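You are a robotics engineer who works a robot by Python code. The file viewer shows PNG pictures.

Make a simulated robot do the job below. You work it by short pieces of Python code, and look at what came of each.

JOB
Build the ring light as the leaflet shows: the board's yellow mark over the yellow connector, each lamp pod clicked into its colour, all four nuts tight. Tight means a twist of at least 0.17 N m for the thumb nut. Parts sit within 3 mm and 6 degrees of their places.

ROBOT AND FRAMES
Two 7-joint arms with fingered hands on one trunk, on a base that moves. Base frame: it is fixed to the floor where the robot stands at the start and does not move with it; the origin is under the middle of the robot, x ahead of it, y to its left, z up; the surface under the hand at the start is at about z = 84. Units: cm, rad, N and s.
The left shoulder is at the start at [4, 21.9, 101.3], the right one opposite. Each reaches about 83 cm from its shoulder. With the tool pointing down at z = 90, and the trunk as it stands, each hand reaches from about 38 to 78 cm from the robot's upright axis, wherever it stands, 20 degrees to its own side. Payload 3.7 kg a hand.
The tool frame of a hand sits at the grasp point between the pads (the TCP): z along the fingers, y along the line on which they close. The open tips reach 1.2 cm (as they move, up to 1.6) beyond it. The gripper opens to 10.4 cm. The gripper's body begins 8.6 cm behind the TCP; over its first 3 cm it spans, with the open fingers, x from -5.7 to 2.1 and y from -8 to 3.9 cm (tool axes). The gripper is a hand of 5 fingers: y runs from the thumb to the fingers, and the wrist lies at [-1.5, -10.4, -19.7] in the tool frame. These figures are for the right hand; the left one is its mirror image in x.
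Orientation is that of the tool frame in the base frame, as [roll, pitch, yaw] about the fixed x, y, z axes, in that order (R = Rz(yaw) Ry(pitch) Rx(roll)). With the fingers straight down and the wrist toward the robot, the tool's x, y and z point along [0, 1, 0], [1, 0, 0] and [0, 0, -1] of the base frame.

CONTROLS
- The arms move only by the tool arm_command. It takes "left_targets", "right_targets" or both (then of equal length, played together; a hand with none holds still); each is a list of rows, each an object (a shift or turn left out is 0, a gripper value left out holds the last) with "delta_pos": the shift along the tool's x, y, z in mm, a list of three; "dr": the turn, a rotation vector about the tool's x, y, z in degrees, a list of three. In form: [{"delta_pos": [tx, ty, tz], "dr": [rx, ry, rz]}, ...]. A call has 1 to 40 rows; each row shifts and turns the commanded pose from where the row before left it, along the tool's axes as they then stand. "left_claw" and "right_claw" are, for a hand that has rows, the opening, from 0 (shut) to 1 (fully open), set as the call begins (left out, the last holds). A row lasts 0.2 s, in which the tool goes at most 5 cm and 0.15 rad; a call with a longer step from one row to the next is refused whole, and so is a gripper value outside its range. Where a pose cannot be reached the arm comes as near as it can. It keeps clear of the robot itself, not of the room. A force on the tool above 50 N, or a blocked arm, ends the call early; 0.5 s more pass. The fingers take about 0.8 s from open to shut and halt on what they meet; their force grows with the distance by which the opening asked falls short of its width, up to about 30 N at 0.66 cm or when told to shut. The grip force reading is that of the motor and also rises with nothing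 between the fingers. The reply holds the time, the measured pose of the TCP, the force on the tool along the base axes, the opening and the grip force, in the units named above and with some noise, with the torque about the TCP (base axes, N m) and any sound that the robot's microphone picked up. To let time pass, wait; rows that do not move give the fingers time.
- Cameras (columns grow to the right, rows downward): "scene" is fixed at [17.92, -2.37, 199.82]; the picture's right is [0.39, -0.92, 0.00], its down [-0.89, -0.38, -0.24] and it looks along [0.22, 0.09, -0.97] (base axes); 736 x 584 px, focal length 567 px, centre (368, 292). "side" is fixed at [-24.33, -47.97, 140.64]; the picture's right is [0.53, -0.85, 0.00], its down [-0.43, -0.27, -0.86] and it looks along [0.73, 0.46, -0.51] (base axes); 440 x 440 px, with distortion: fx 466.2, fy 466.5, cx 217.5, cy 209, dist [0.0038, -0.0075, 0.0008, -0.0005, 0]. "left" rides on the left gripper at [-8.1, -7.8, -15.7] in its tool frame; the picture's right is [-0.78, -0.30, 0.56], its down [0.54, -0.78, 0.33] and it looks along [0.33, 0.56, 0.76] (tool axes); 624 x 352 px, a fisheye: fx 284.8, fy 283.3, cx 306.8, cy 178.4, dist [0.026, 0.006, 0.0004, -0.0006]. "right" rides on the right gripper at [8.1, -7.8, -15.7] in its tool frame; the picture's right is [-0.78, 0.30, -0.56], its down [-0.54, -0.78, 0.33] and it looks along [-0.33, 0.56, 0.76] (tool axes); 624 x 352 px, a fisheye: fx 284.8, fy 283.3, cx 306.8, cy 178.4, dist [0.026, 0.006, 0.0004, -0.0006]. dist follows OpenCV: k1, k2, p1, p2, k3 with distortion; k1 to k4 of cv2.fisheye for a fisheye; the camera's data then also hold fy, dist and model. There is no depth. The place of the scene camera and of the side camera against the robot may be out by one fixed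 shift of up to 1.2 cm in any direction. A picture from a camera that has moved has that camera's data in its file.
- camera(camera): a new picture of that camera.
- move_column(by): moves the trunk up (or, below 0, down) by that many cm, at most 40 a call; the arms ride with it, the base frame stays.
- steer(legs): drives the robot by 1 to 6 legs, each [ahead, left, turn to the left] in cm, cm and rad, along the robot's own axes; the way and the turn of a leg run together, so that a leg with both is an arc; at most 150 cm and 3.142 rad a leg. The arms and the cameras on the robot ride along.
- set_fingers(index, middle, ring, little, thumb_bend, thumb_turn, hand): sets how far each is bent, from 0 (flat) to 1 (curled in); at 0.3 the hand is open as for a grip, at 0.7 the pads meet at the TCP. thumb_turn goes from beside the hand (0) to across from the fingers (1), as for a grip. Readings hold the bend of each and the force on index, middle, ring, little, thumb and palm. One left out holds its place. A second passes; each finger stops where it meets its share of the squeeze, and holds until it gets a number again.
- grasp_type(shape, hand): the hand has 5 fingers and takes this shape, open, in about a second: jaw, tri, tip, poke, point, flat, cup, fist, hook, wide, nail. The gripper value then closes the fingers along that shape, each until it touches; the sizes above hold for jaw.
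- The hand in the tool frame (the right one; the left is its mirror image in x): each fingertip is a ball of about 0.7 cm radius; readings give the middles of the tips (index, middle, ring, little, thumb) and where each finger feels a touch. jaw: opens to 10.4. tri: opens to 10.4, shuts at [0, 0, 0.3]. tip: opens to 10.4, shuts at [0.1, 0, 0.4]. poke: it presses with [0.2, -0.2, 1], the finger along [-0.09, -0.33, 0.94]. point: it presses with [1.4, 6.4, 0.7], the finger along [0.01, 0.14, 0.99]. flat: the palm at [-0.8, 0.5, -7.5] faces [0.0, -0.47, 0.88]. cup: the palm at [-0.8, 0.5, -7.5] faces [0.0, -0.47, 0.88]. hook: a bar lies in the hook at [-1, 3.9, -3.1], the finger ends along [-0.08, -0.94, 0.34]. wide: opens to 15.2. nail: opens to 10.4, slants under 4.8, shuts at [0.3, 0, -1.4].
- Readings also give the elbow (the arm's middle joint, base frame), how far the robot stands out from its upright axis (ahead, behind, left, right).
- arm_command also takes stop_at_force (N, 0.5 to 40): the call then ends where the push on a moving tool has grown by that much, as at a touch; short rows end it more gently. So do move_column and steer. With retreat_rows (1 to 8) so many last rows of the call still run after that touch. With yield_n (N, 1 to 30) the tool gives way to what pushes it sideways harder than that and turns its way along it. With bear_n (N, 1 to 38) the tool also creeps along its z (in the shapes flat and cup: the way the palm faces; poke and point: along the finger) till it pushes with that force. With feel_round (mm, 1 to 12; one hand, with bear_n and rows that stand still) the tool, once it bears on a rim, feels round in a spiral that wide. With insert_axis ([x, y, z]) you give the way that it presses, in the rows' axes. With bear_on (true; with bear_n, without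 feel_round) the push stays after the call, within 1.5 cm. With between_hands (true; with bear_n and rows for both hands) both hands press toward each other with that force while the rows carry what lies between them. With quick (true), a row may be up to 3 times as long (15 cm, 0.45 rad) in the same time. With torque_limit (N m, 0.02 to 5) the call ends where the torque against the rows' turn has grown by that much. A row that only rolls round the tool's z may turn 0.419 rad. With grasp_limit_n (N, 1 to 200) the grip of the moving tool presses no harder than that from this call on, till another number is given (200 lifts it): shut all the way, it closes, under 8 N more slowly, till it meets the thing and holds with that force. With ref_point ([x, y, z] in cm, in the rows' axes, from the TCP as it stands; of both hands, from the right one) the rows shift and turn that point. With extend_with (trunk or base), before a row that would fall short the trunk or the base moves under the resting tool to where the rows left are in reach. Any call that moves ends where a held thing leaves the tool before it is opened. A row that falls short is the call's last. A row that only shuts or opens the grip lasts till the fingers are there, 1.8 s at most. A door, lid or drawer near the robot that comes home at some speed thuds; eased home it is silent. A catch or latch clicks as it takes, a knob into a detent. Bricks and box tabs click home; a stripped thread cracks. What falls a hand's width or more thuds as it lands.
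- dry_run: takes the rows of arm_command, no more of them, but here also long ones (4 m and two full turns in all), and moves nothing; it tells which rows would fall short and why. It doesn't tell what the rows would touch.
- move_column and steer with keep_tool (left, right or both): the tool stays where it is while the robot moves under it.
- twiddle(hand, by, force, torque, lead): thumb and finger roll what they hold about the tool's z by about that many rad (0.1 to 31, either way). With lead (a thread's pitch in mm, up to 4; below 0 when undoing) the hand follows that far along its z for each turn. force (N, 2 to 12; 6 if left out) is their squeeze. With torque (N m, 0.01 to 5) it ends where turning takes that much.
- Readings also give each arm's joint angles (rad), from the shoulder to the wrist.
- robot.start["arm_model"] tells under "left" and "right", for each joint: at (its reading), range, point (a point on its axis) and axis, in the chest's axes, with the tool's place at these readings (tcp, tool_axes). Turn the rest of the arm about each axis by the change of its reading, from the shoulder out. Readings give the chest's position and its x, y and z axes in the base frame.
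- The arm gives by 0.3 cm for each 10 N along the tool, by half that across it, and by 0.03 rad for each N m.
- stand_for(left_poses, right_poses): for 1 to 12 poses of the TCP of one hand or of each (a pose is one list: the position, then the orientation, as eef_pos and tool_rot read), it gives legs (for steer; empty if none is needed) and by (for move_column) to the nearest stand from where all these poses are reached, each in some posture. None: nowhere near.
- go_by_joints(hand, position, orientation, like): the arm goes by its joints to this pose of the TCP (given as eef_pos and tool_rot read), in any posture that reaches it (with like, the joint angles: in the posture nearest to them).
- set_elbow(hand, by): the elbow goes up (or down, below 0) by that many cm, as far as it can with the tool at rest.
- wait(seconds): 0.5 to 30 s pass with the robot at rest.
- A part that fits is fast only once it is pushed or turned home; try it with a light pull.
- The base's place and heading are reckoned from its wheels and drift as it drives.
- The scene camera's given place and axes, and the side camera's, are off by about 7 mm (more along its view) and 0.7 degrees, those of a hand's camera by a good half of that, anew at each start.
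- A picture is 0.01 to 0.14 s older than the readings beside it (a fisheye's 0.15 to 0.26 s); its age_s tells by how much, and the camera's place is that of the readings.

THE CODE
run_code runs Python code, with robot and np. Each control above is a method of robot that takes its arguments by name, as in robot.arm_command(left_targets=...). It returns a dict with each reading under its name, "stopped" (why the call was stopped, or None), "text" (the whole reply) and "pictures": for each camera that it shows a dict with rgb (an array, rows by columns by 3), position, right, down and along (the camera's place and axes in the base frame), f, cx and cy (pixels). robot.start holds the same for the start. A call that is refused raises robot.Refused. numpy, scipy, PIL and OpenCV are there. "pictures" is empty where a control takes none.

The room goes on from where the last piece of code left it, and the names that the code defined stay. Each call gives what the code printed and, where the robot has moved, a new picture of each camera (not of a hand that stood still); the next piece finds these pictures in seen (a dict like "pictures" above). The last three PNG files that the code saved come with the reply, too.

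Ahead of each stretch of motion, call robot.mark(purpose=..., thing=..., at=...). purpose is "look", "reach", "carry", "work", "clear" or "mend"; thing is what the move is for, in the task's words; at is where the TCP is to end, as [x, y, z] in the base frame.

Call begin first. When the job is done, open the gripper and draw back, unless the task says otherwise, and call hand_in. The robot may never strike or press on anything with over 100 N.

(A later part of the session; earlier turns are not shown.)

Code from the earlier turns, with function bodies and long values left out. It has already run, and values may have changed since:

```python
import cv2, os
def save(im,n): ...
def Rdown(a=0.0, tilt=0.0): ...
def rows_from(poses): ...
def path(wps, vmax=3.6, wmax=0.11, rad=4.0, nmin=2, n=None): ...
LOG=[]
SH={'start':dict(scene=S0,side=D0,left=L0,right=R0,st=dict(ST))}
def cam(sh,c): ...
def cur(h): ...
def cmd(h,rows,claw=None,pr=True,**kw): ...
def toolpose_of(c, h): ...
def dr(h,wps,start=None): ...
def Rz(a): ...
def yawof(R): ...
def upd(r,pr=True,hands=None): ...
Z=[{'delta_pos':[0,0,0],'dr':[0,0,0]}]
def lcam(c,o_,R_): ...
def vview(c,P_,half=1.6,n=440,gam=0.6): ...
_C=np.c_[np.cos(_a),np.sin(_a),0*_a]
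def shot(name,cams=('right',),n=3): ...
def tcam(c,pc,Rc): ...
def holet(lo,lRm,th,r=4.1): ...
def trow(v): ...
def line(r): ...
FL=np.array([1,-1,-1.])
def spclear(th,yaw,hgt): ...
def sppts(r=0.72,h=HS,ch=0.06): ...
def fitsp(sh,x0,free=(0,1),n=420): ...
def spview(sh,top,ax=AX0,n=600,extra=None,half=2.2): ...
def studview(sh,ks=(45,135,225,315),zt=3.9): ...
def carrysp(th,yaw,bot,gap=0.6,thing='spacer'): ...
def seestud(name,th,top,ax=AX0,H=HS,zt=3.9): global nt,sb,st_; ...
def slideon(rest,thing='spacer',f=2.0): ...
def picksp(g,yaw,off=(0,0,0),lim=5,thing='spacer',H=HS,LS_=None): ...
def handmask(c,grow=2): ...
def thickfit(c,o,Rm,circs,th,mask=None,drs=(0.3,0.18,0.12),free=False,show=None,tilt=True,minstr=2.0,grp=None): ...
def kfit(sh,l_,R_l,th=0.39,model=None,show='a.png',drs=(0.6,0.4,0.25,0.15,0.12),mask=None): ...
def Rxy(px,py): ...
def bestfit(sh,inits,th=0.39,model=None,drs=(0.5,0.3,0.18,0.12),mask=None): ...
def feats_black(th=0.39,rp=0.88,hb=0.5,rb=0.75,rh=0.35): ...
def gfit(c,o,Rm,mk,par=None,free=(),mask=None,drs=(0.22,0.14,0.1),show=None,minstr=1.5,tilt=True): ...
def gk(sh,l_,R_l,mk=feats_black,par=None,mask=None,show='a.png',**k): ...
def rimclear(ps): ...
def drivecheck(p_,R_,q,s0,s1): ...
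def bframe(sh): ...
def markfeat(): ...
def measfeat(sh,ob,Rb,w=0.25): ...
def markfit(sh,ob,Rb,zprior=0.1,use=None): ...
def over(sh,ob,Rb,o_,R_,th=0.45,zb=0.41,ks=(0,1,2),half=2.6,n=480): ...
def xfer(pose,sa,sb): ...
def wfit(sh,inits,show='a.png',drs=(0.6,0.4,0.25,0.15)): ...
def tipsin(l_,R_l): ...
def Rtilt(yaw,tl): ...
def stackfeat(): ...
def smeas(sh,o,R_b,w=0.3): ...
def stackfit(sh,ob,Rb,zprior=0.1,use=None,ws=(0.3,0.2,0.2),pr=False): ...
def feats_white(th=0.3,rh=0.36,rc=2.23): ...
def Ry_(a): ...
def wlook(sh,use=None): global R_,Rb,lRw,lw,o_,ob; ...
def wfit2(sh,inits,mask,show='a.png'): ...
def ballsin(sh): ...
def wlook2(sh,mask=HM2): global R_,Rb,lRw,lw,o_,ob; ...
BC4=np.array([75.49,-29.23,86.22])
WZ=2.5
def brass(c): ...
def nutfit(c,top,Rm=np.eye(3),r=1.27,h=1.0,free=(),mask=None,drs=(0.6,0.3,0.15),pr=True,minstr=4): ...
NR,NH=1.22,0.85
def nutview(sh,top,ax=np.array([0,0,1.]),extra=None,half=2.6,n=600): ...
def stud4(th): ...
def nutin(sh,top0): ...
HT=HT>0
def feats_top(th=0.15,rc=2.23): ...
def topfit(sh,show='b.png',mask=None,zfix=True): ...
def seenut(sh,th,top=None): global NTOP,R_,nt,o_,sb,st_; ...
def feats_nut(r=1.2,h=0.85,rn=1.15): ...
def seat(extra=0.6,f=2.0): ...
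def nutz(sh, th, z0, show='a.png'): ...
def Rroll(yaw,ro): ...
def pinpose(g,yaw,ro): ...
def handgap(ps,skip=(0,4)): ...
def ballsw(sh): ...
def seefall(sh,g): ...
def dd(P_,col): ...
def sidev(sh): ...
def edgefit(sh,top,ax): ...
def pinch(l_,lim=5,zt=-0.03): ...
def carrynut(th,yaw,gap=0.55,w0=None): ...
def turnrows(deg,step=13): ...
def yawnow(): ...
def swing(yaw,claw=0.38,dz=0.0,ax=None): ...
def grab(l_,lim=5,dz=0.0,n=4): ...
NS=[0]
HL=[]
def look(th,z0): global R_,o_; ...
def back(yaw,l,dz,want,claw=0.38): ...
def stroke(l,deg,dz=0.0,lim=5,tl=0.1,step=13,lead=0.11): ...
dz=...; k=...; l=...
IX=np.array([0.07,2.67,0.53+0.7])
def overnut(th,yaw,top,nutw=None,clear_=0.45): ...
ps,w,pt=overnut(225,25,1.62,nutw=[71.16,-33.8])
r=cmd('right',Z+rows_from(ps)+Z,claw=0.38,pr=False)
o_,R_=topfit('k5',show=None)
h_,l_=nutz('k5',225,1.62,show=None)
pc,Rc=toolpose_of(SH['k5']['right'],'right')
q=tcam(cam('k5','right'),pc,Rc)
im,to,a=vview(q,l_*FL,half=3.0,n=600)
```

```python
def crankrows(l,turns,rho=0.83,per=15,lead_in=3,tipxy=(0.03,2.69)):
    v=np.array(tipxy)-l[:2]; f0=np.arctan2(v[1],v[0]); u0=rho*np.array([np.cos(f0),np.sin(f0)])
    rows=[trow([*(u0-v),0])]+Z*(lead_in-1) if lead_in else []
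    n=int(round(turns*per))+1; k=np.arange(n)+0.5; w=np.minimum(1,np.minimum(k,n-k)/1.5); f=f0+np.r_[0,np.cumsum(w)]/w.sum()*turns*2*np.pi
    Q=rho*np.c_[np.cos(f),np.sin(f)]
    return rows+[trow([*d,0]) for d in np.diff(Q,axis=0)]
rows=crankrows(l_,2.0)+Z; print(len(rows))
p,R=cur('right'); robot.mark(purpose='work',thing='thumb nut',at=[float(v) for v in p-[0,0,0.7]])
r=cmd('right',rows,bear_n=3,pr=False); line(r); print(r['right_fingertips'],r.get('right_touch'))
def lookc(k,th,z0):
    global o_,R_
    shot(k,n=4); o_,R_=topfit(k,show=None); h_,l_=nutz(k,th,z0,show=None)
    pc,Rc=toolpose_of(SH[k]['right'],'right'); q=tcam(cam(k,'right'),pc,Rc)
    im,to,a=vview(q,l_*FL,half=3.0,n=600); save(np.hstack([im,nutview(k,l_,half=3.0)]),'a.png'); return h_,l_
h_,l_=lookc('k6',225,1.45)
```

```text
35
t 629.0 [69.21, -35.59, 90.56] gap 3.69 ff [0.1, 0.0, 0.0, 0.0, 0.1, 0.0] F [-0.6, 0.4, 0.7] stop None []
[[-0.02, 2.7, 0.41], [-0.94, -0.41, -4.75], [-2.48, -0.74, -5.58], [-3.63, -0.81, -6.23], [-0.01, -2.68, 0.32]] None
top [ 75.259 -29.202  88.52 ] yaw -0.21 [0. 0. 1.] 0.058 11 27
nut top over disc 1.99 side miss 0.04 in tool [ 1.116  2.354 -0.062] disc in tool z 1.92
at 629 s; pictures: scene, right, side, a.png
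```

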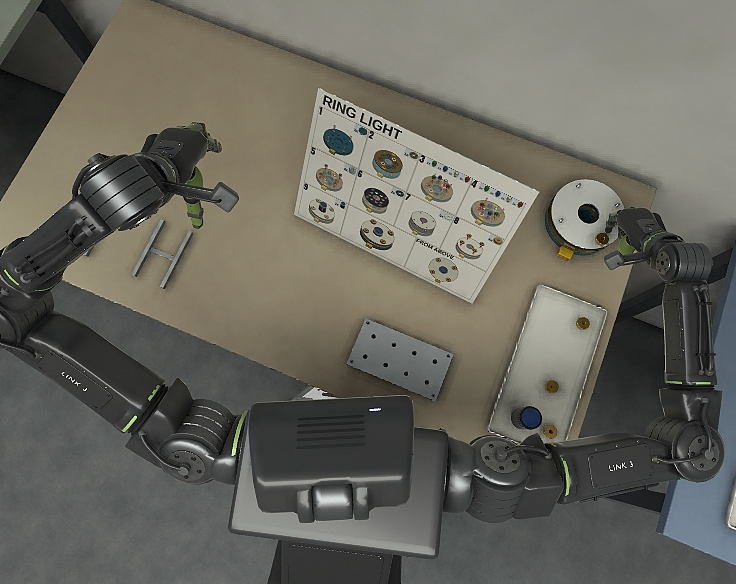

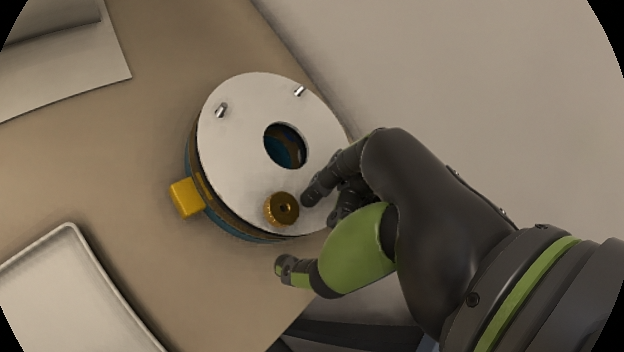

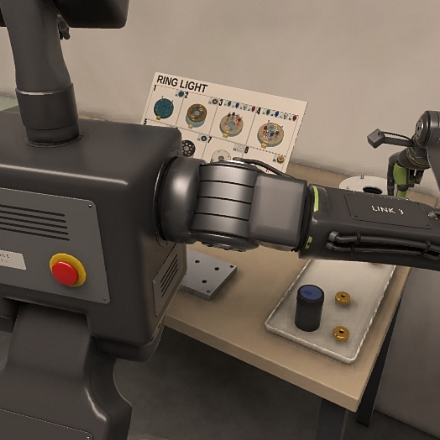

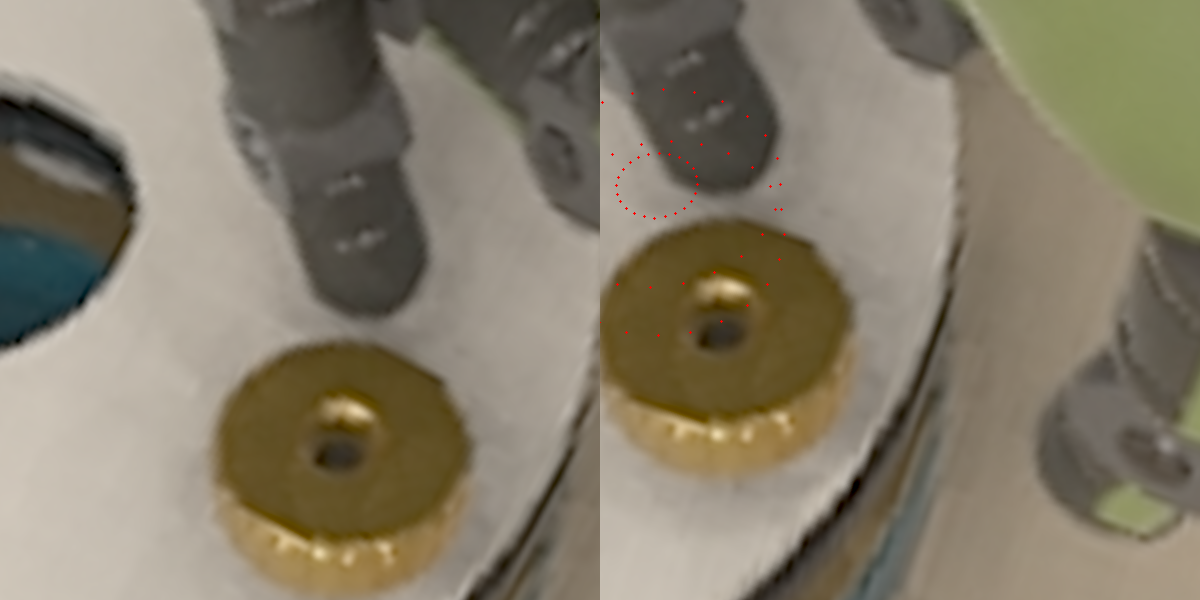

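```python
c=cam('k6','right')
best=None
for dx in (-1.5,-0.8):
  for dy in (-0.6,0.2):
    for ya in (-12,-7):
        try:
            o,Rm,i_=gfit(c,BC4+[dx,dy,WZ],Rz(ya),feats_top,{},mask=HT,drs=(1.0,0.6,0.35,0.2),minstr=3,tilt=False)
            print(dx,dy,ya,o,'%.1f'%yawof(Rm),i_['med'],i_['inl'],i_['n'])
            if best is None or i_['inl']>best[2]['inl']: best=(o,Rm,i_)
        except Exception as e: print(e)
o,Rm,i_=gfit(c,best[0],best[1],feats_top,{},mask=HT,drs=(0.2,0.15),minstr=3,tilt=False,show='b.png'); print(o,yawof(Rm),i_['med'])
```

```text
-1.5 -0.6 -12 [ 74.162 -30.003  88.693] -11.0 0.023 131 170
-1.5 -0.6 -7 [ 74.169 -30.     88.687] -6.5 0.023 132 172
-1.5 0.2 -12 [ 74.17  -30.     88.686] -6.5 0.023 132 172
-1.5 0.2 -7 [ 74.173 -29.997  88.685] -10.9 0.024 131 170
-0.8 -0.6 -12 [ 74.163 -30.002  88.692] -11.0 0.023 130 170
-0.8 -0.6 -7 [ 74.17  -30.     88.686] -6.6 0.023 132 171
-0.8 0.2 -12 [ 74.169 -30.     88.687] -6.6 0.023 131 171
-0.8 0.2 -7 [ 74.163 -30.003  88.692] -11.0 0.023 131 170
[ 74.174 -30.     88.685] -6.620287889834229 0.021
at 629 s; pictures: b.png
```

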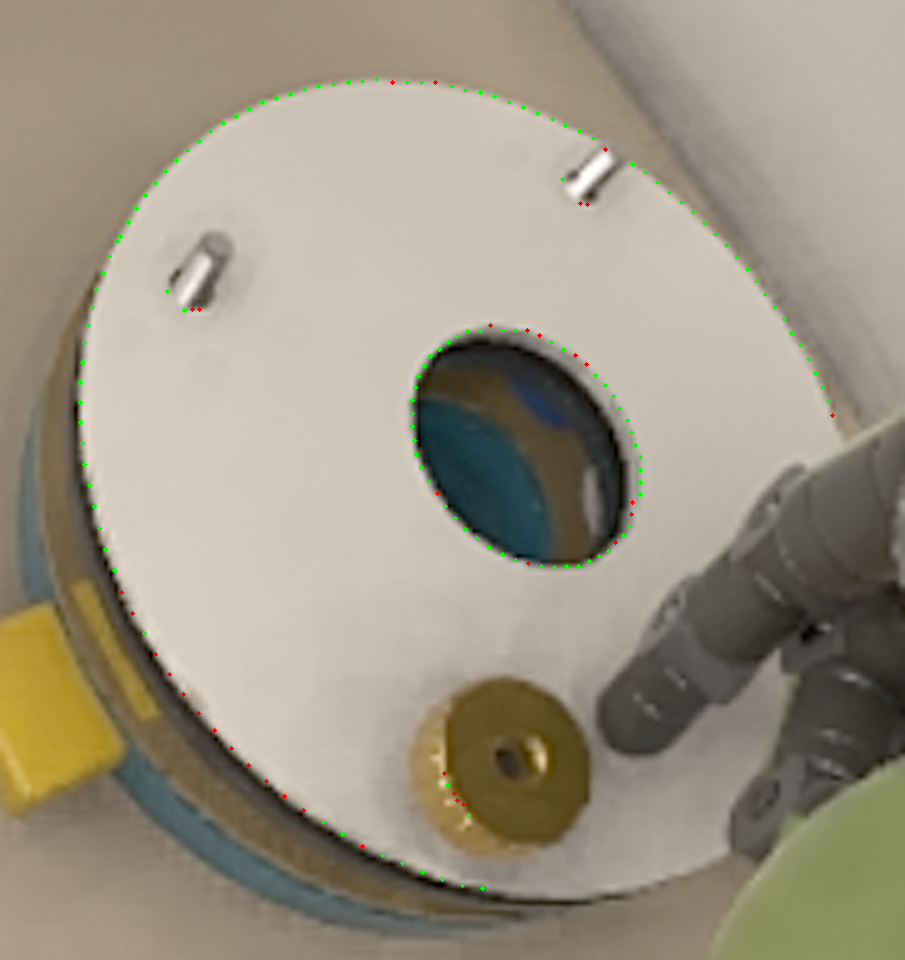

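```python
c=cam('k6','right')
def studyaw(c,o,y0,ths=(45,135,225,315),rng=8):
    # yaw that best lays the studs' model on the bright/dark picture: shown for checking
    sm=[]
    for th in ths:
        q=lcam(c,o,Rz(y0)); a=np.radians(th); P_=6.2*np.array([np.cos(a),np.sin(a),0])
        im,to,_=vview(q,P_+[0,0,0.7],half=1.6,n=330,gam=0.9)
        for u in to(np.vstack([_C[::5]*0.2+P_+[0,0,1.45],_C[::5]*0.36+P_])): cv2.circle(im,(int(u[0]),int(u[1])),1,(255,0,0),-1)
        sm.append(im)
    return np.hstack(sm)
save(np.vstack([studyaw(c,o,y_) for y_ in (-7,-9,-11)]),'a.png')
```

```text
at 629 s; pictures: a.png
```

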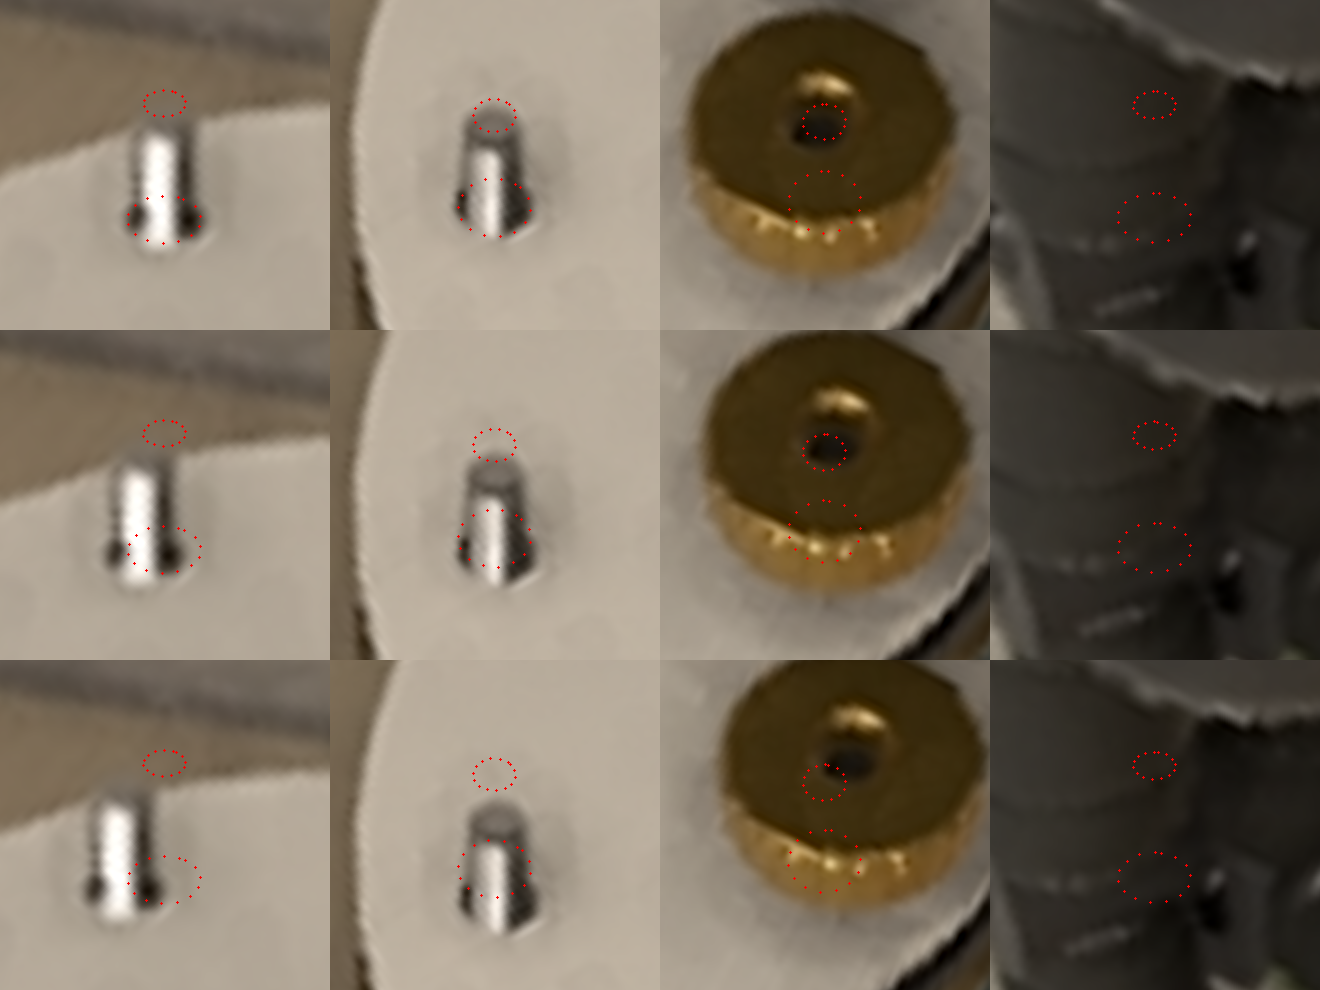

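```python
BC4=np.array([74.26,-30.04,86.22]); BY4=-6.8
o_,R_=topfit('k6',show=None); h_,l_=nutz('k6',225,1.6,show=None)
pc,Rc=toolpose_of(SH['k6']['right'],'right'); nw=pc+Rc@l_; print(nw,stud4(225))
for k in ['s2','s3','s4','k5']: pass
p,R=cur('right'); Rt=Rdown(84); pt=np.r_[stud4(225)[:2],88.72+1.55]-Rt@[0.03,0,0]
R1=Rdown(42); w=[(np.r_[stud4(225)[:2],p[2]]-R1@[1.6,0.05,0],R1),(pt,Rt)]
ps=path([(p,R)]+w,vmax=1.0,wmax=0.13,rad=0.8); print(len(ps),handgap(ps),dr('right',w))
for p_,R_t in ps: 
    print(p_,[round(float(np.linalg.norm((p_+R_t@np.array(t_)-nw)[:2])-1.92),2) for t_ in ([0,2.7,0.4],[0,-2.7,0.3])])
```

```text
top [ 74.174 -30.     88.685] yaw -6.62 [0. 0. 1.] 0.021 135 170
nut top over disc 1.45 side miss 0.06 in tool [1.62  0.902 0.315] disc in tool z 1.76
[ 69.326 -33.786  90.132] [ 69.388 -33.874  86.22 ]
12 {'table': 6.5, 'stack': 0.4, 'studs': 1.2, 'conn': 3.9, 'tray': 9.9, 'leaf': 14.1} every row is in reach
[ 69.21 -35.59  90.56] [0.48, 2.0]
[ 69.294 -35.556  90.56 ] [0.52, 1.94]
[ 69.652 -35.41   90.56 ] [0.71, 1.7]
[ 70.124 -35.21   90.559] [1.01, 1.45]
[ 70.313 -35.013  90.537] [1.06, 1.35]
[ 70.194 -34.82   90.494] [0.85, 1.33]
[ 70.035 -34.628  90.448] [0.66, 1.3]
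[ 69.877 -34.435  90.403] [0.55, 1.23]
[ 69.718 -34.243  90.357] [0.53, 1.13]
[ 69.56  -34.05   90.311] [0.59, 1.0]
[ 69.445 -33.91   90.278] [0.68, 0.89]
[ 69.418 -33.877  90.27 ] [0.7, 0.86]
at 629 s; pictures: scene, side
```

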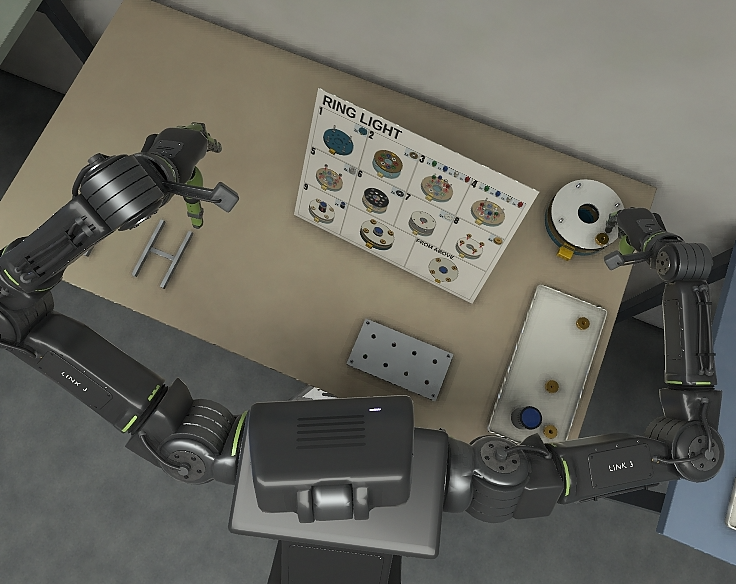

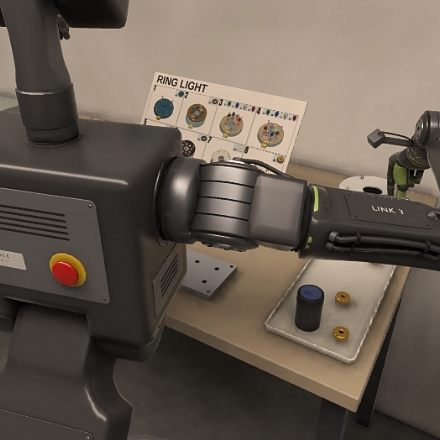

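```python
robot.mark(purpose='mend',thing='thumb nut',at=[float(v) for v in pt])
r=cmd('right',rows_from(ps)+Z,pr=False); line(r); print(r.get('right_touch'))
k,h,l,dz=look(225,1.55); save(nutview(k,l,half=3.0),'a.png')
```

```text
t 631.5 [69.24, -33.99, 90.23] gap 3.69 ff [0.1, 0.0, 0.0, 0.0, 0.0, 0.1] F [-0.4, -0.5, 0.1] stop None []
None
s5 yaw 84 top 1.66 l [ 0.163  0.126 -0.248] disc z 1.41 disc [ 73.964 -29.902  88.719] -8.9
at 632 s; pictures: scene, right, side, a.png
```

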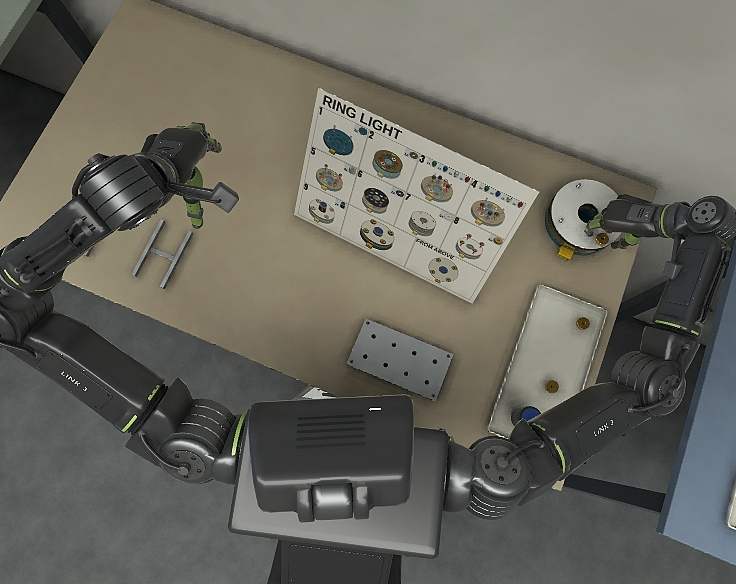

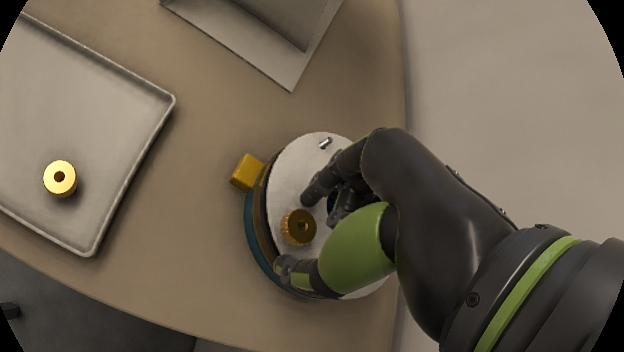

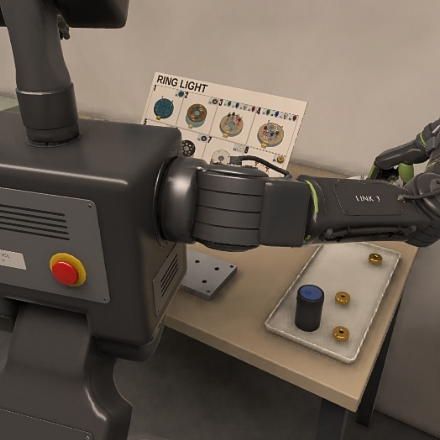

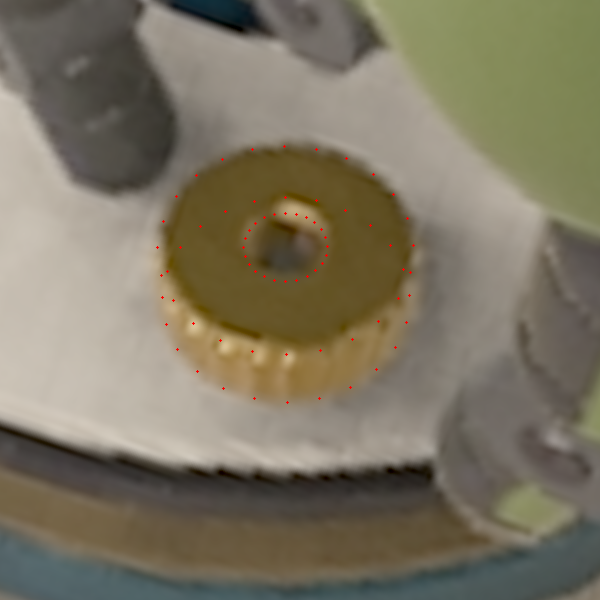

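```python
import io,contextlib
MN=np.zeros((352,624),np.uint8); cv2.fillPoly(MN,[np.array([[281,240],[300,238],[330,250],[330,290],[272,270]])],1); MN=MN>0
def look(th,top,n=3,pr=True):
    global o_,R_,BC4,BY4
    NS[0]+=1; k='s%d'%NS[0]; shot(k,n=n); c=cam(k,'right')
    with contextlib.redirect_stdout(io.StringIO()):
        o_,R_=topfit(k,show=None)
    pc,Rc=toolpose_of(SH[k]['right'],'right'); g=holet(o_,R_,th,6.2)
    t_,Rm,pp,e=nutfit(c,np.r_[(pc+Rc@[0.05,0,0])[:2],g[2]+top],r=NR,h=NH,mask=MN,drs=(0.6,0.4,0.25,0.15),pr=False)
    l=Rc.T@(t_-pc); dz=(Rc.T@(g-pc))[2]; v=(t_-o_)[:2]; a=(np.degrees(np.arctan2(v[1],v[0]))-th+180)%360-180
    if pr: print(k,'yaw %.0f'%yawnow(),'l',l,'disc z %.2f'%dz,'disc',o_,'fit yaw %.1f nut yaw %.1f r %.2f'%(yawof(R_),a,np.linalg.norm(v)),len(e))
    assert np.linalg.norm(l[:2])<0.8 and len(e)>20
    return k,l,dz
def cyc(th,ya,yb,top,n,first=None,lim=4,tl=0.08):
    global LAST
    for i in range(n):
        if first is None or i>0:
            l,dz=LAST; back(ya,l*0.7,dz,max(1.5,top-0.1))
            k,l,dz=look(th,top)
        else: l,dz=first
        r=stroke(l,yawnow()-yb,lim=lim,tl=tl); top=max(1.3,top-0.04*(ya-yb)/145)
        k,l,dz=look(th,top,n=2); LAST=(l,dz)
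        if r['stopped']: break
    save(nutview(k,l,half=2.5,n=500),'a.png'); return top
print([ (y_,dr('right',[(cur('right')[0],Rdown(y_))])) for y_ in (95,105,115)])
k,l,dz=look(225,1.55)
top=cyc(225,90,-60,1.55,3,first=(l,dz))
```

```text
[(95, 'every row is in reach'), (105, 'every row is in reach'), (115, 'every row is in reach')]
s6 yaw 84 l [ 0.111  0.177 -0.143] disc z 1.41 disc [ 73.962 -29.901  88.721] fit yaw -7.3 nut yaw -6.7 r 6.12 38
  pinch [69.31, -33.83, 90.3] gap 1.96 [3.5, 0.0, 0.1, 0.1, 5.0, 0.1] F [0.39, -0.64, -0.21] tips [0.16, 1.82, 0.42] [-0.03, -1.73, 0.3]
t 636.3 [69.09, -33.73, 90.29] gap 1.75 ff [2.8, 0.0, 0.1, 0.0, 3.6, 0.1] F [-1.1, 0.8, 0.0] stop None []
  torque [0.01, -0.01, 0.04] turned 143
s7 yaw -60 l [ 0.074  0.126 -0.067] disc z 1.44 disc [ 74.097 -29.816  88.717] fit yaw -7.1 nut yaw -6.9 r 6.22 37
s8 yaw 90 l [ 0.087 -0.02   0.038] disc z 1.55 disc [ 73.997 -30.019  88.845] fit yaw -5.9 nut yaw -7.4 r 6.12 35
  pinch [69.36, -33.68, 90.31] gap 1.82 [5.2, 0.0, 0.0, 0.0, 3.1, 0.0] F [-0.2, 1.72, 0.02] tips [0.05, 1.6, 0.4] [0.0, -1.88, 0.26]
t 644.9 [69.12, -33.97, 90.27] gap 1.84 ff [4.9, 0.0, 0.0, 0.0, 3.5, 0.0] F [1.9, 0.3, 0.5] stop None []
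  torque [0.0, -0.01, 0.03] turned 150
s9 yaw -61 l [ 0.136 -0.119  0.032] disc z 1.50 disc [ 74.366 -30.082  88.744] fit yaw -8.6 nut yaw -8.8 r 6.23 34
s10 yaw 90 l [ 0.009 -0.021 -0.024] disc z 1.44 disc [ 74.099 -30.02   88.89 ] fit yaw -6.6 nut yaw -7.6 r 6.12 34
  pinch [69.28, -33.92, 90.28] gap 1.94 [3.3, 0.0, 0.1, 0.1, 3.9, 0.0] F [-0.55, -0.72, 0.0] tips [0.04, 1.69, 0.35] [-0.01, -1.74, 0.25]
t 654.1 [69.22, -33.89, 90.51] gap 1.85 ff [2.6, 0.0, 0.1, 0.1, 4.9, 0.0] F [-0.9, 2.4, -0.2] stop None []
  torque [0.02, -0.02, 0.02] turned 151
s11 yaw -60 l [ 0.08  -0.065  0.146] disc z 1.57 disc [ 74.205 -29.9    88.766] fit yaw -8.0 nut yaw -8.6 r 6.27 34
at 654 s; pictures: scene, right, side, a.png
```

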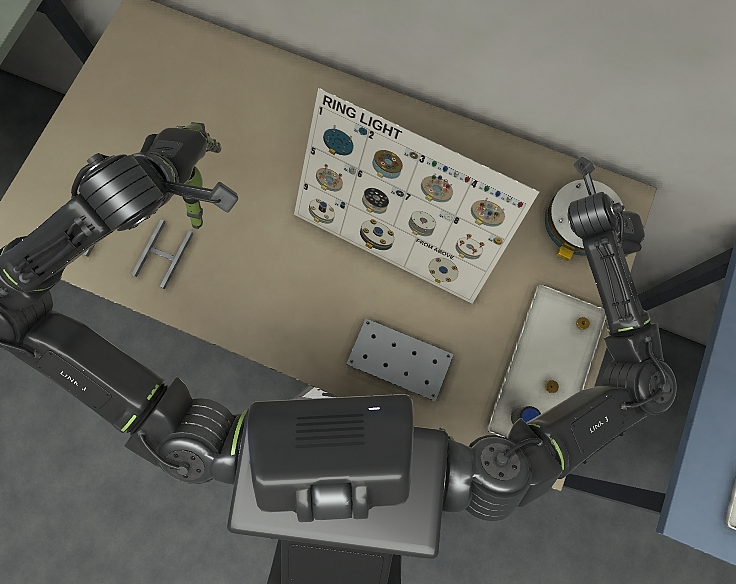

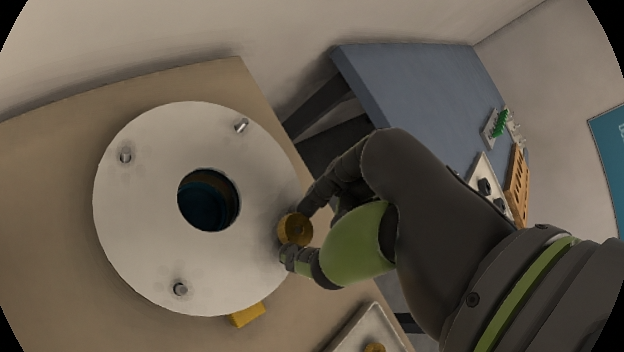

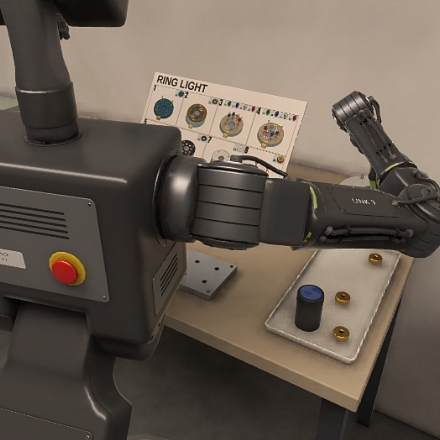

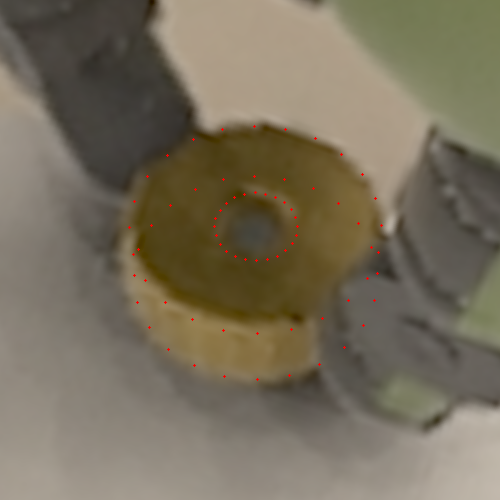

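```python
BC4=np.array([74.18,-29.96,86.22]); BY4=-8.0
print([ (y_,dr('right',[(cur('right')[0],Rdown(20)),(cur('right')[0],Rdown(y_))])) for y_ in (115,125,135)])
top=cyc(225,115,-60,top,3)
```

```text
[(115, 'every row is in reach'), (125, 'right hand would fall short: row 2 (row 2: joint 4, 6 at its end (1 is at the shoulder); short by 0.3 cm and 0.105 rad; no clear posture reaches the last pose from here; it does with the base 10.0 cm ahead and 0.0 to the left; it does with the tool turned by [-0.052, -0.262, 0.0] rad about the base axes; with extend_with the robot looks for a place from which the rows are in reach)'), (135, 'right hand would fall short: row 2 (row 2: joint 4, 6 at its end (1 is at the shoulder); short by 0.2 cm and 0.279 rad; no clear posture reaches the last pose from here; it does with the base 10.0 cm ahead and 0.0 to the left; it does with the tool turned by [-0.367, -0.367, 0.0] rad about the base axes; with extend_with the robot looks for a place from which the rows are in reach)')]
s12 yaw 115 l [0.087 0.041 0.007] disc z 1.43 disc [ 74.346 -30.058  88.767] fit yaw -9.2 nut yaw -8.2 r 6.16 35
  pinch [69.16, -33.74, 90.2] gap 2.11 [4.3, 0.0, 0.0, 0.0, 3.1, 0.1] F [-0.65, 1.01, 0.19] tips [0.0, 1.68, 0.46] [-0.05, -1.86, 0.28]
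t 663.9 [69.01, -34.11, 90.2] gap 2.11 ff [3.3, 0.0, 0.0, 0.1, 3.8, 0.1] F [2.1, 1.6, -0.7] stop None []
  torque [-0.02, 0.02, 0.0] turned 175
s13 yaw -60 l [ 0.246 -0.123  0.039] disc z 1.42 disc [ 74.11  -30.056  88.778] fit yaw -7.3 nut yaw -7.8 r 6.22 35
s14 yaw 115 l [ 0.057 -0.049  0.156] disc z 1.53 disc [ 74.101 -30.256  88.607] fit yaw -6.7 nut yaw -8.2 r 6.13 34
  pinch [69.19, -33.82, 90.22] gap 2.03 [4.8, 0.0, 0.1, 0.0, 3.9, 0.0] F [-0.81, 0.37, -0.08] tips [-0.04, 1.78, 0.37] [0.04, -1.72, 0.2]
t 673.8 [69.14, -33.87, 90.23] gap 1.93 ff [3.8, 0.0, 0.0, 0.0, 3.1, 0.0] F [1.3, 0.0, -0.2] stop None []
  torque [-0.05, 0.01, -0.01] turned 175
s15 yaw -60 l [ 0.074 -0.028  0.177] disc z 1.51 disc [ 74.194 -29.961  88.765] fit yaw -7.1 nut yaw -7.5 r 6.27 34
s16 yaw 115 l [-0.008 -0.002  0.283] disc z 1.61 disc [ 74.246 -30.103  88.737] fit yaw -6.6 nut yaw -8.1 r 6.14 34
  pinch [69.29, -33.74, 90.26] gap 1.79 [5.7, 0.0, 0.0, 0.0, 3.4, 0.1] F [-0.45, 1.99, -0.06] tips [0.01, 1.63, 0.47] [0.02, -1.89, 0.34]
t 683.3 [69.23, -34.05, 90.39] gap 1.82 ff [5.2, 0.0, 0.1, 0.0, 3.6, 0.0] F [1.4, -1.1, 0.8] stop None []
  torque [-0.02, -0.05, 0.06] turned 175
s17 yaw -60 l [ 0.088 -0.184  0.221] disc z 1.52 disc [ 74.104 -29.826  88.708] fit yaw -7.1 nut yaw -7.9 r 6.24 33
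at 683 s; pictures: scene, side, a.png
```

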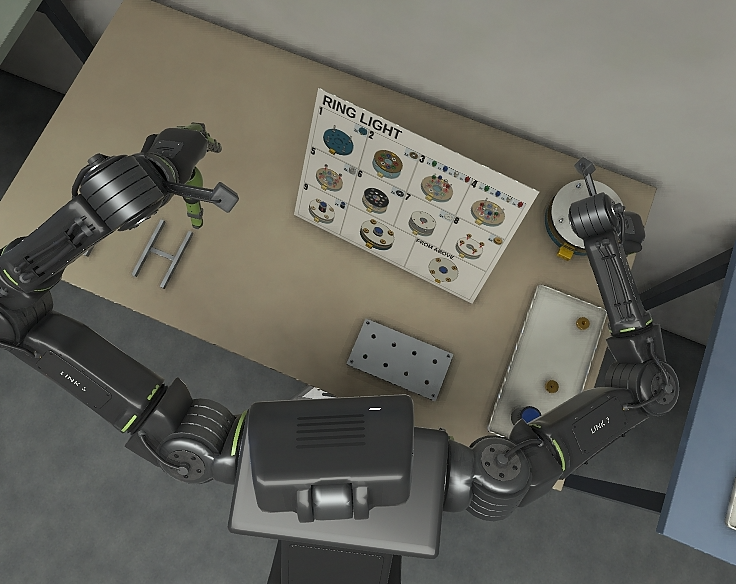

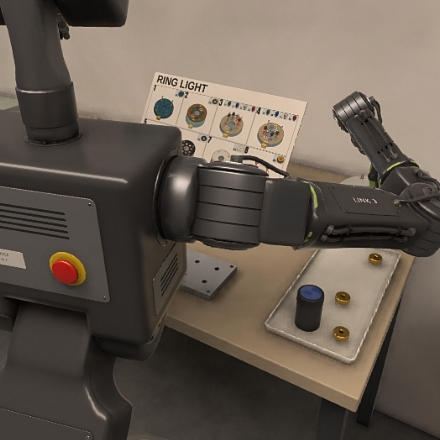

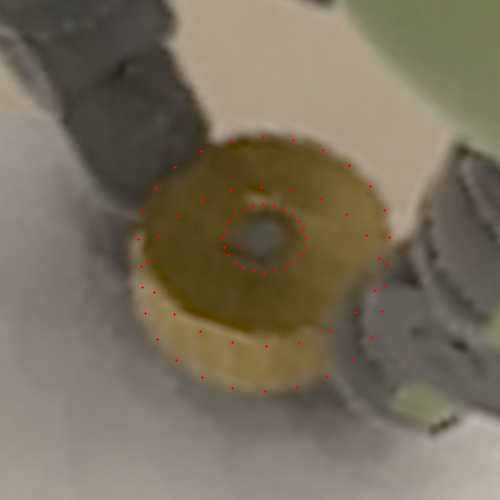

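```python
r=robot.camera(camera='side'); print(list(r.keys()))
def torq(n=8):
    T=[];F=[]
    for i in range(n):
        r=robot.camera(camera='side')
        if 'right_ft_torque' not in r: r=robot.wait(seconds=0.5)
        T.append(r['right_ft_torque']); F.append(r['right_wrist_force'])
    print('torque',np.mean(T,0),'sd',np.std(T,0),'F',np.mean(F,0),'t',r['time']); return np.mean(T,0)
if 'right_ft_torque' in r: torq()
```

```text
['stopped', 'text', 'taken', 'pictures']
at 683 s; pictures: none, as the robot has not moved
```

```python
def torq(n=4):
    T=[]
    for i in range(n):
        r=upd(robot.wait(seconds=0.5),False); T.append(r['right_ft_torque'])
    print('torque',np.mean(T,0),'each z',[t[2] for t in T],'F',r.get('right_mean force'),r['right_finger forces'],r.get('right_touch'),'t',r['time']); return np.mean(T,0)
torq(4)
print([(L['time'],L['right_ft_torque'][2]) for L in LOG[-40:] if 'right_ft_torque' in L])
```

```text
torque [ 0.018 -0.003  0.035] each z [0.04, 0.03, 0.07, 0.0] F [0.68, -1.25, -0.18] [5.1, 0.0, 0.0, 0.0, 3.7, 0.0] [[-0.06, 0.96, 0.5], None, None, None, [-0.05, -1.29, 0.3]] t 685.4
[(577.4, -0.01), (579.5, 0.02), (581.7, -0.01), (583.9, -0.03), (585.3, -0.03), (586.6, 0.02), (589.7, 0.01), (593.9, -0.01), (596.0, 0.01), (599.3, 0.02), (603.1, 0.0), (605.3, -0.01), (608.4, 0.05), (612.3, -0.04), (614.2, 0.04), (617.4, -0.04), (621.6, 0.01), (629.0, 0.0), (631.5, 0.01), (633.0, -0.03), (636.3, 0.04), (640.0, 0.01), (641.9, -0.01), (644.9, 0.03), (648.8, 0.01), (651.1, 0.02), (654.1, 0.02), (658.2, 0.01), (660.3, 0.0), (663.9, 0.0), (668.1, 0.0), (670.1, 0.03), (673.8, -0.01), (678.0, 0.01), (679.8, -0.04), (683.3, 0.06), (683.8, 0.04), (684.3, 0.03), (684.8, 0.07), (685.4, 0.0)]
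at 685 s; pictures: scene, side
```

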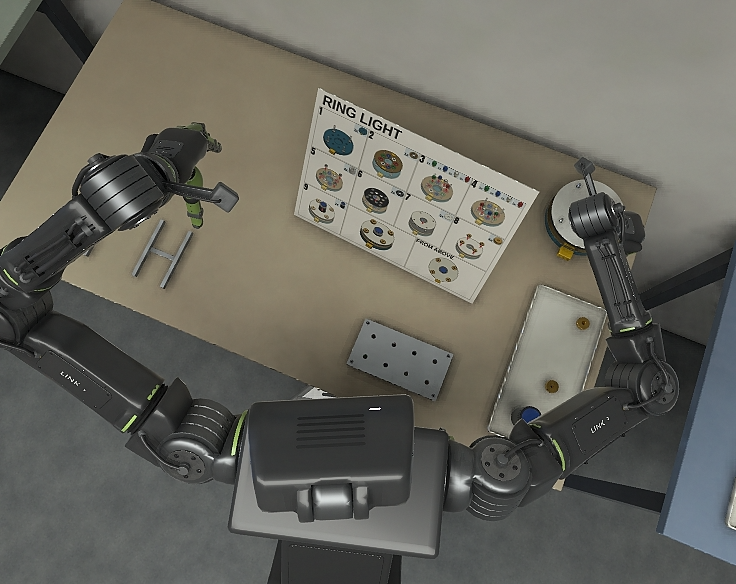

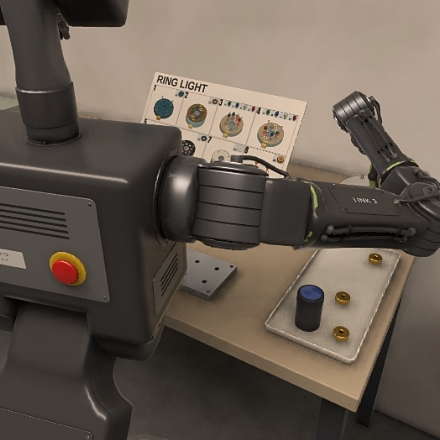

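```python
l,dz=LAST; back(70,l*0.7,dz,1.5); k,l,dz=look(225,1.33)
r=grab(l,lim=13,dz=dz-1.5); tp=np.array(r['right_fingertips']); a=[0.05,float(0.5*(tp[0,1]+tp[4,1])/2),0.0]; y0=yawnow(); print(r.get('right_touch'),r['right_ft_torque'])
r=cmd('right',Z*2+turnrows(45,step=4.5)+Z,torque_limit=0.22,bear_n=4,ref_point=a,pr=False); line(r); print('torque',r['right_ft_torque'],'turned %.0f'%(y0-yawnow()),r.get('right_touch'),r['right_fingertips'])
k,l,dz=look(225,1.33); LAST=(l,dz); save(nutview(k,l,half=2.5,n=500),'a.png')
```

```text
s18 yaw 70 l [ 0.099 -0.157 -0.05 ] disc z 1.28 disc [ 73.974 -30.196  89.012] fit yaw -7.5 nut yaw -8.4 r 6.14 33
  pinch [69.14, -33.92, 90.41] gap 2.19 [11.6, 0.0, 0.1, 0.1, 10.6, 0.1] F [0.49, 0.37, 0.28] tips [-0.01, 1.75, 0.38] [0.12, -1.62, 0.24]
[[0.06, 1.3, 0.4], None, None, None, [0.0, -1.1, 0.43]] [0.01, -0.01, -0.02]
t 693.5 [68.98, -33.73, 90.35] gap 2.03 ff [12.5, 0.0, 0.0, 0.1, 11.4, 0.1] F [1.1, 0.8, 4.9] stop None []
torque [0.01, -0.03, 0.06] turned 45 [[0.05, 1.28, 0.39], None, None, None, [-0.11, -1.06, 0.18]] [[-0.01, 1.75, 0.38], [-0.81, -0.23, -5.85], [-2.52, -0.39, -6.62], [-3.7, -0.66, -7.2], [0.0, -1.58, 0.22]]
s19 yaw 25 l [-0.066  0.112  0.139] disc z 1.47 disc [ 74.138 -29.958  88.718] fit yaw -8.1 nut yaw -8.6 r 6.18 35
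at 693 s; pictures: scene, right, side, a.png
```

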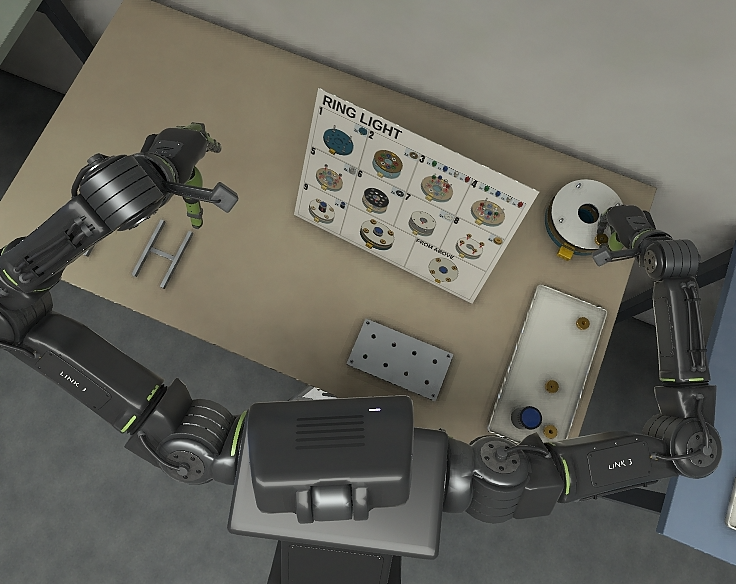

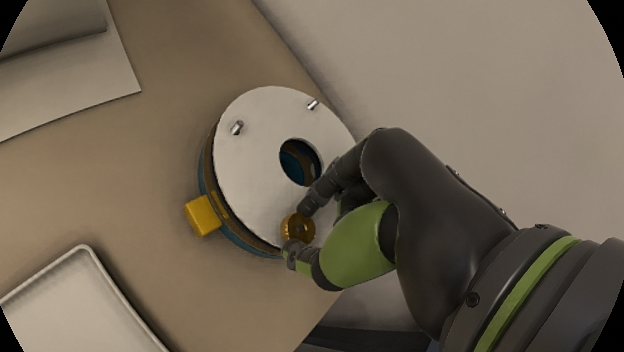

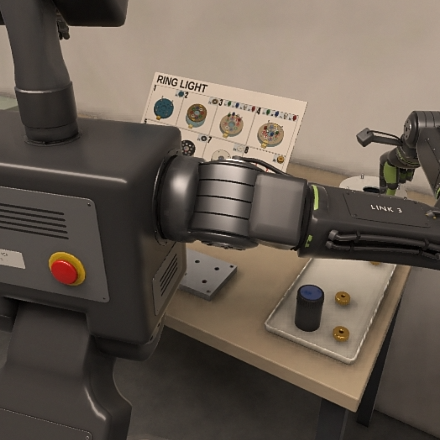

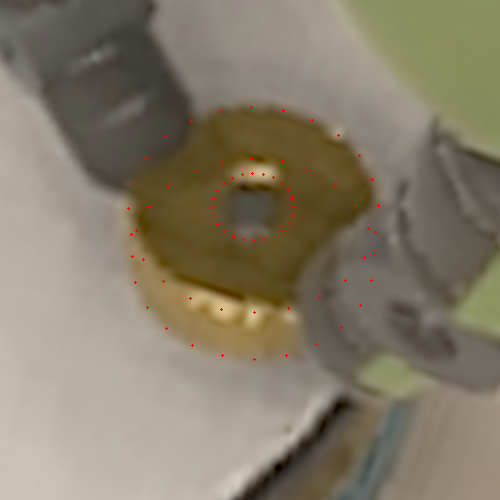

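```python
y0=yawnow()
r=cmd('right',turnrows(83,step=5)+Z,torque_limit=0.18,bear_n=4,ref_point=[0.0,0.08,0],pr=False); line(r); print('torque',r['right_ft_torque'],'turned %.0f'%(y0-yawnow()),r.get('right_touch'),r['right_fingertips'])
k,l,dz=look(225,1.33); LAST=(l,dz); save(nutview(k,l,half=2.5,n=500),'a.png')
```

```text
t 698.4 [68.85, -33.88, 90.09] gap 2.07 ff [11.1, 0.0, 0.0, 0.0, 13.0, 0.0] F [-3.2, -1.9, 4.1] stop None []
torque [0.02, 0.0, 0.12] turned 83 [[0.08, 1.33, 0.39], None, None, None, [0.07, -1.09, 0.22]] [[-0.01, 1.75, 0.38], [-0.81, -0.23, -5.85], [-2.52, -0.39, -6.62], [-3.7, -0.66, -7.2], [0.0, -1.58, 0.22]]
s20 yaw -58 l [0.344 0.056 0.048] disc z 1.38 disc [ 74.232 -29.952  88.714] fit yaw -7.3 nut yaw -8.3 r 6.19 37
at 698 s; pictures: scene, right, side, a.png
```

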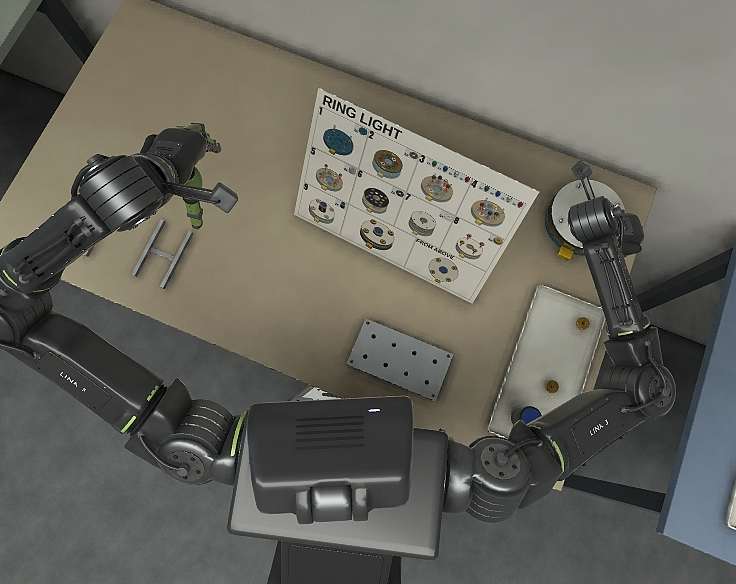

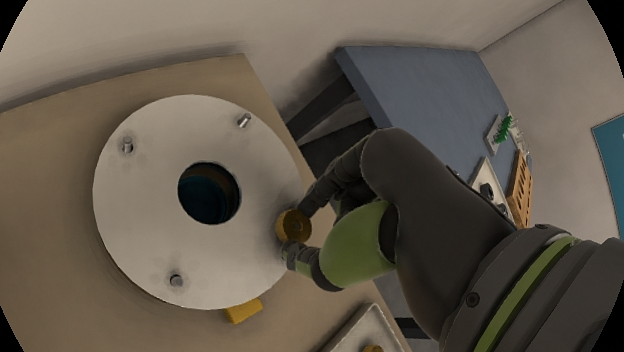

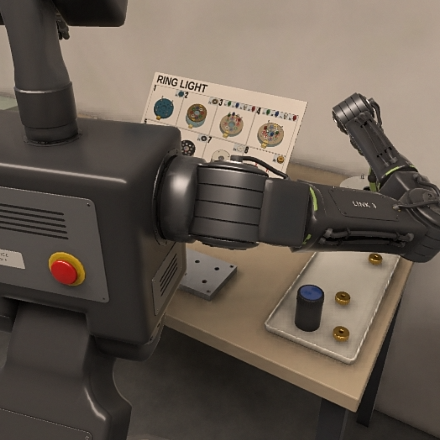

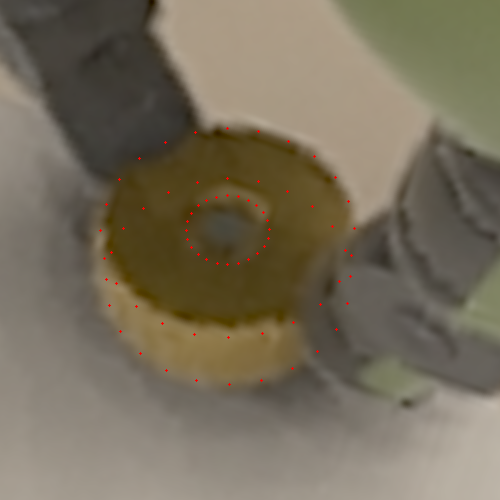

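```python
def tighten(th,ya,yb,tl=0.24,lim=15,step=7,bear=5,top=1.3,first=None):
    global LAST
    if first is None:
        l,dz=LAST; back(ya,l*0.7,dz,1.52); k,l,dz=look(th,top)
    else: l,dz=first
    r=grab(l,lim=lim,dz=float(np.clip(dz-1.5,-0.15,0.15))); tp=np.array(r['right_fingertips']); a=[0.05,float(0.5*(tp[0,1]+tp[4,1])/2),0.0]; y0=yawnow()
    r=cmd('right',Z+turnrows(y0-yb,step=step)+Z,torque_limit=tl,bear_n=bear,ref_point=a,pr=False); line(r); print('  torque',r['right_ft_torque'],'turned %.0f'%(y0-yawnow()),r.get('right_touch'))
    k,l,dz=look(th,top); LAST=(l,dz); save(nutview(k,l,half=2.5,n=500),'a.png'); return r
r=tighten(225,100,-55); T=torq(3)
```

```text
s21 yaw 100 l [ 0.045 -0.061 -0.05 ] disc z 1.25 disc [ 74.12  -29.967  88.82 ] fit yaw -6.3 nut yaw -8.1 r 6.09 34
  pinch [69.24, -33.7, 90.28] gap 2.07 [13.7, 0.0, 0.0, 0.0, 12.9, 0.1] F [0.04, 0.38, 0.11] tips [-0.05, 1.63, 0.41] [0.0, -1.8, 0.19]
t 707.6 [69.65, -34.14, 89.84] gap 0.16 ff [0.0, 0.1, 0.1, 0.1, 0.0, 0.0] F [-0.4, -1.6, -0.1] stop stopped in row 14 (right hand): the held thing left the tool; the commanded pose is now the measured one []
  torque [-0.02, 0.03, 0.04] turned 74 None
s22 yaw 25 l [-0.111  0.03  -0.192] disc z 1.11 disc [ 73.336 -29.81   88.772] fit yaw -8.3 nut yaw 4.9 r 5.57 11
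Traceback (most recent call last):
  File "code274", line 9, in <module>
    r=tighten(225,100,-55); T=torq(3)
  File "code274", line 8, in tighten
    k,l,dz=look(th,top); LAST=(l,dz); save(nutview(k,l,half=2.5,n=500),'a.png'); return r
           ~~~~^^^^^^^^
  File "code268", line 12, in look
    assert np.linalg.norm(l[:2])<0.8 and len(e)>20
           ^^^^^^^^^^^^^^^^^^^^^^^^^^^^^^^^^^^^^^^
AssertionError
at 708 s; pictures: scene, right, side
```

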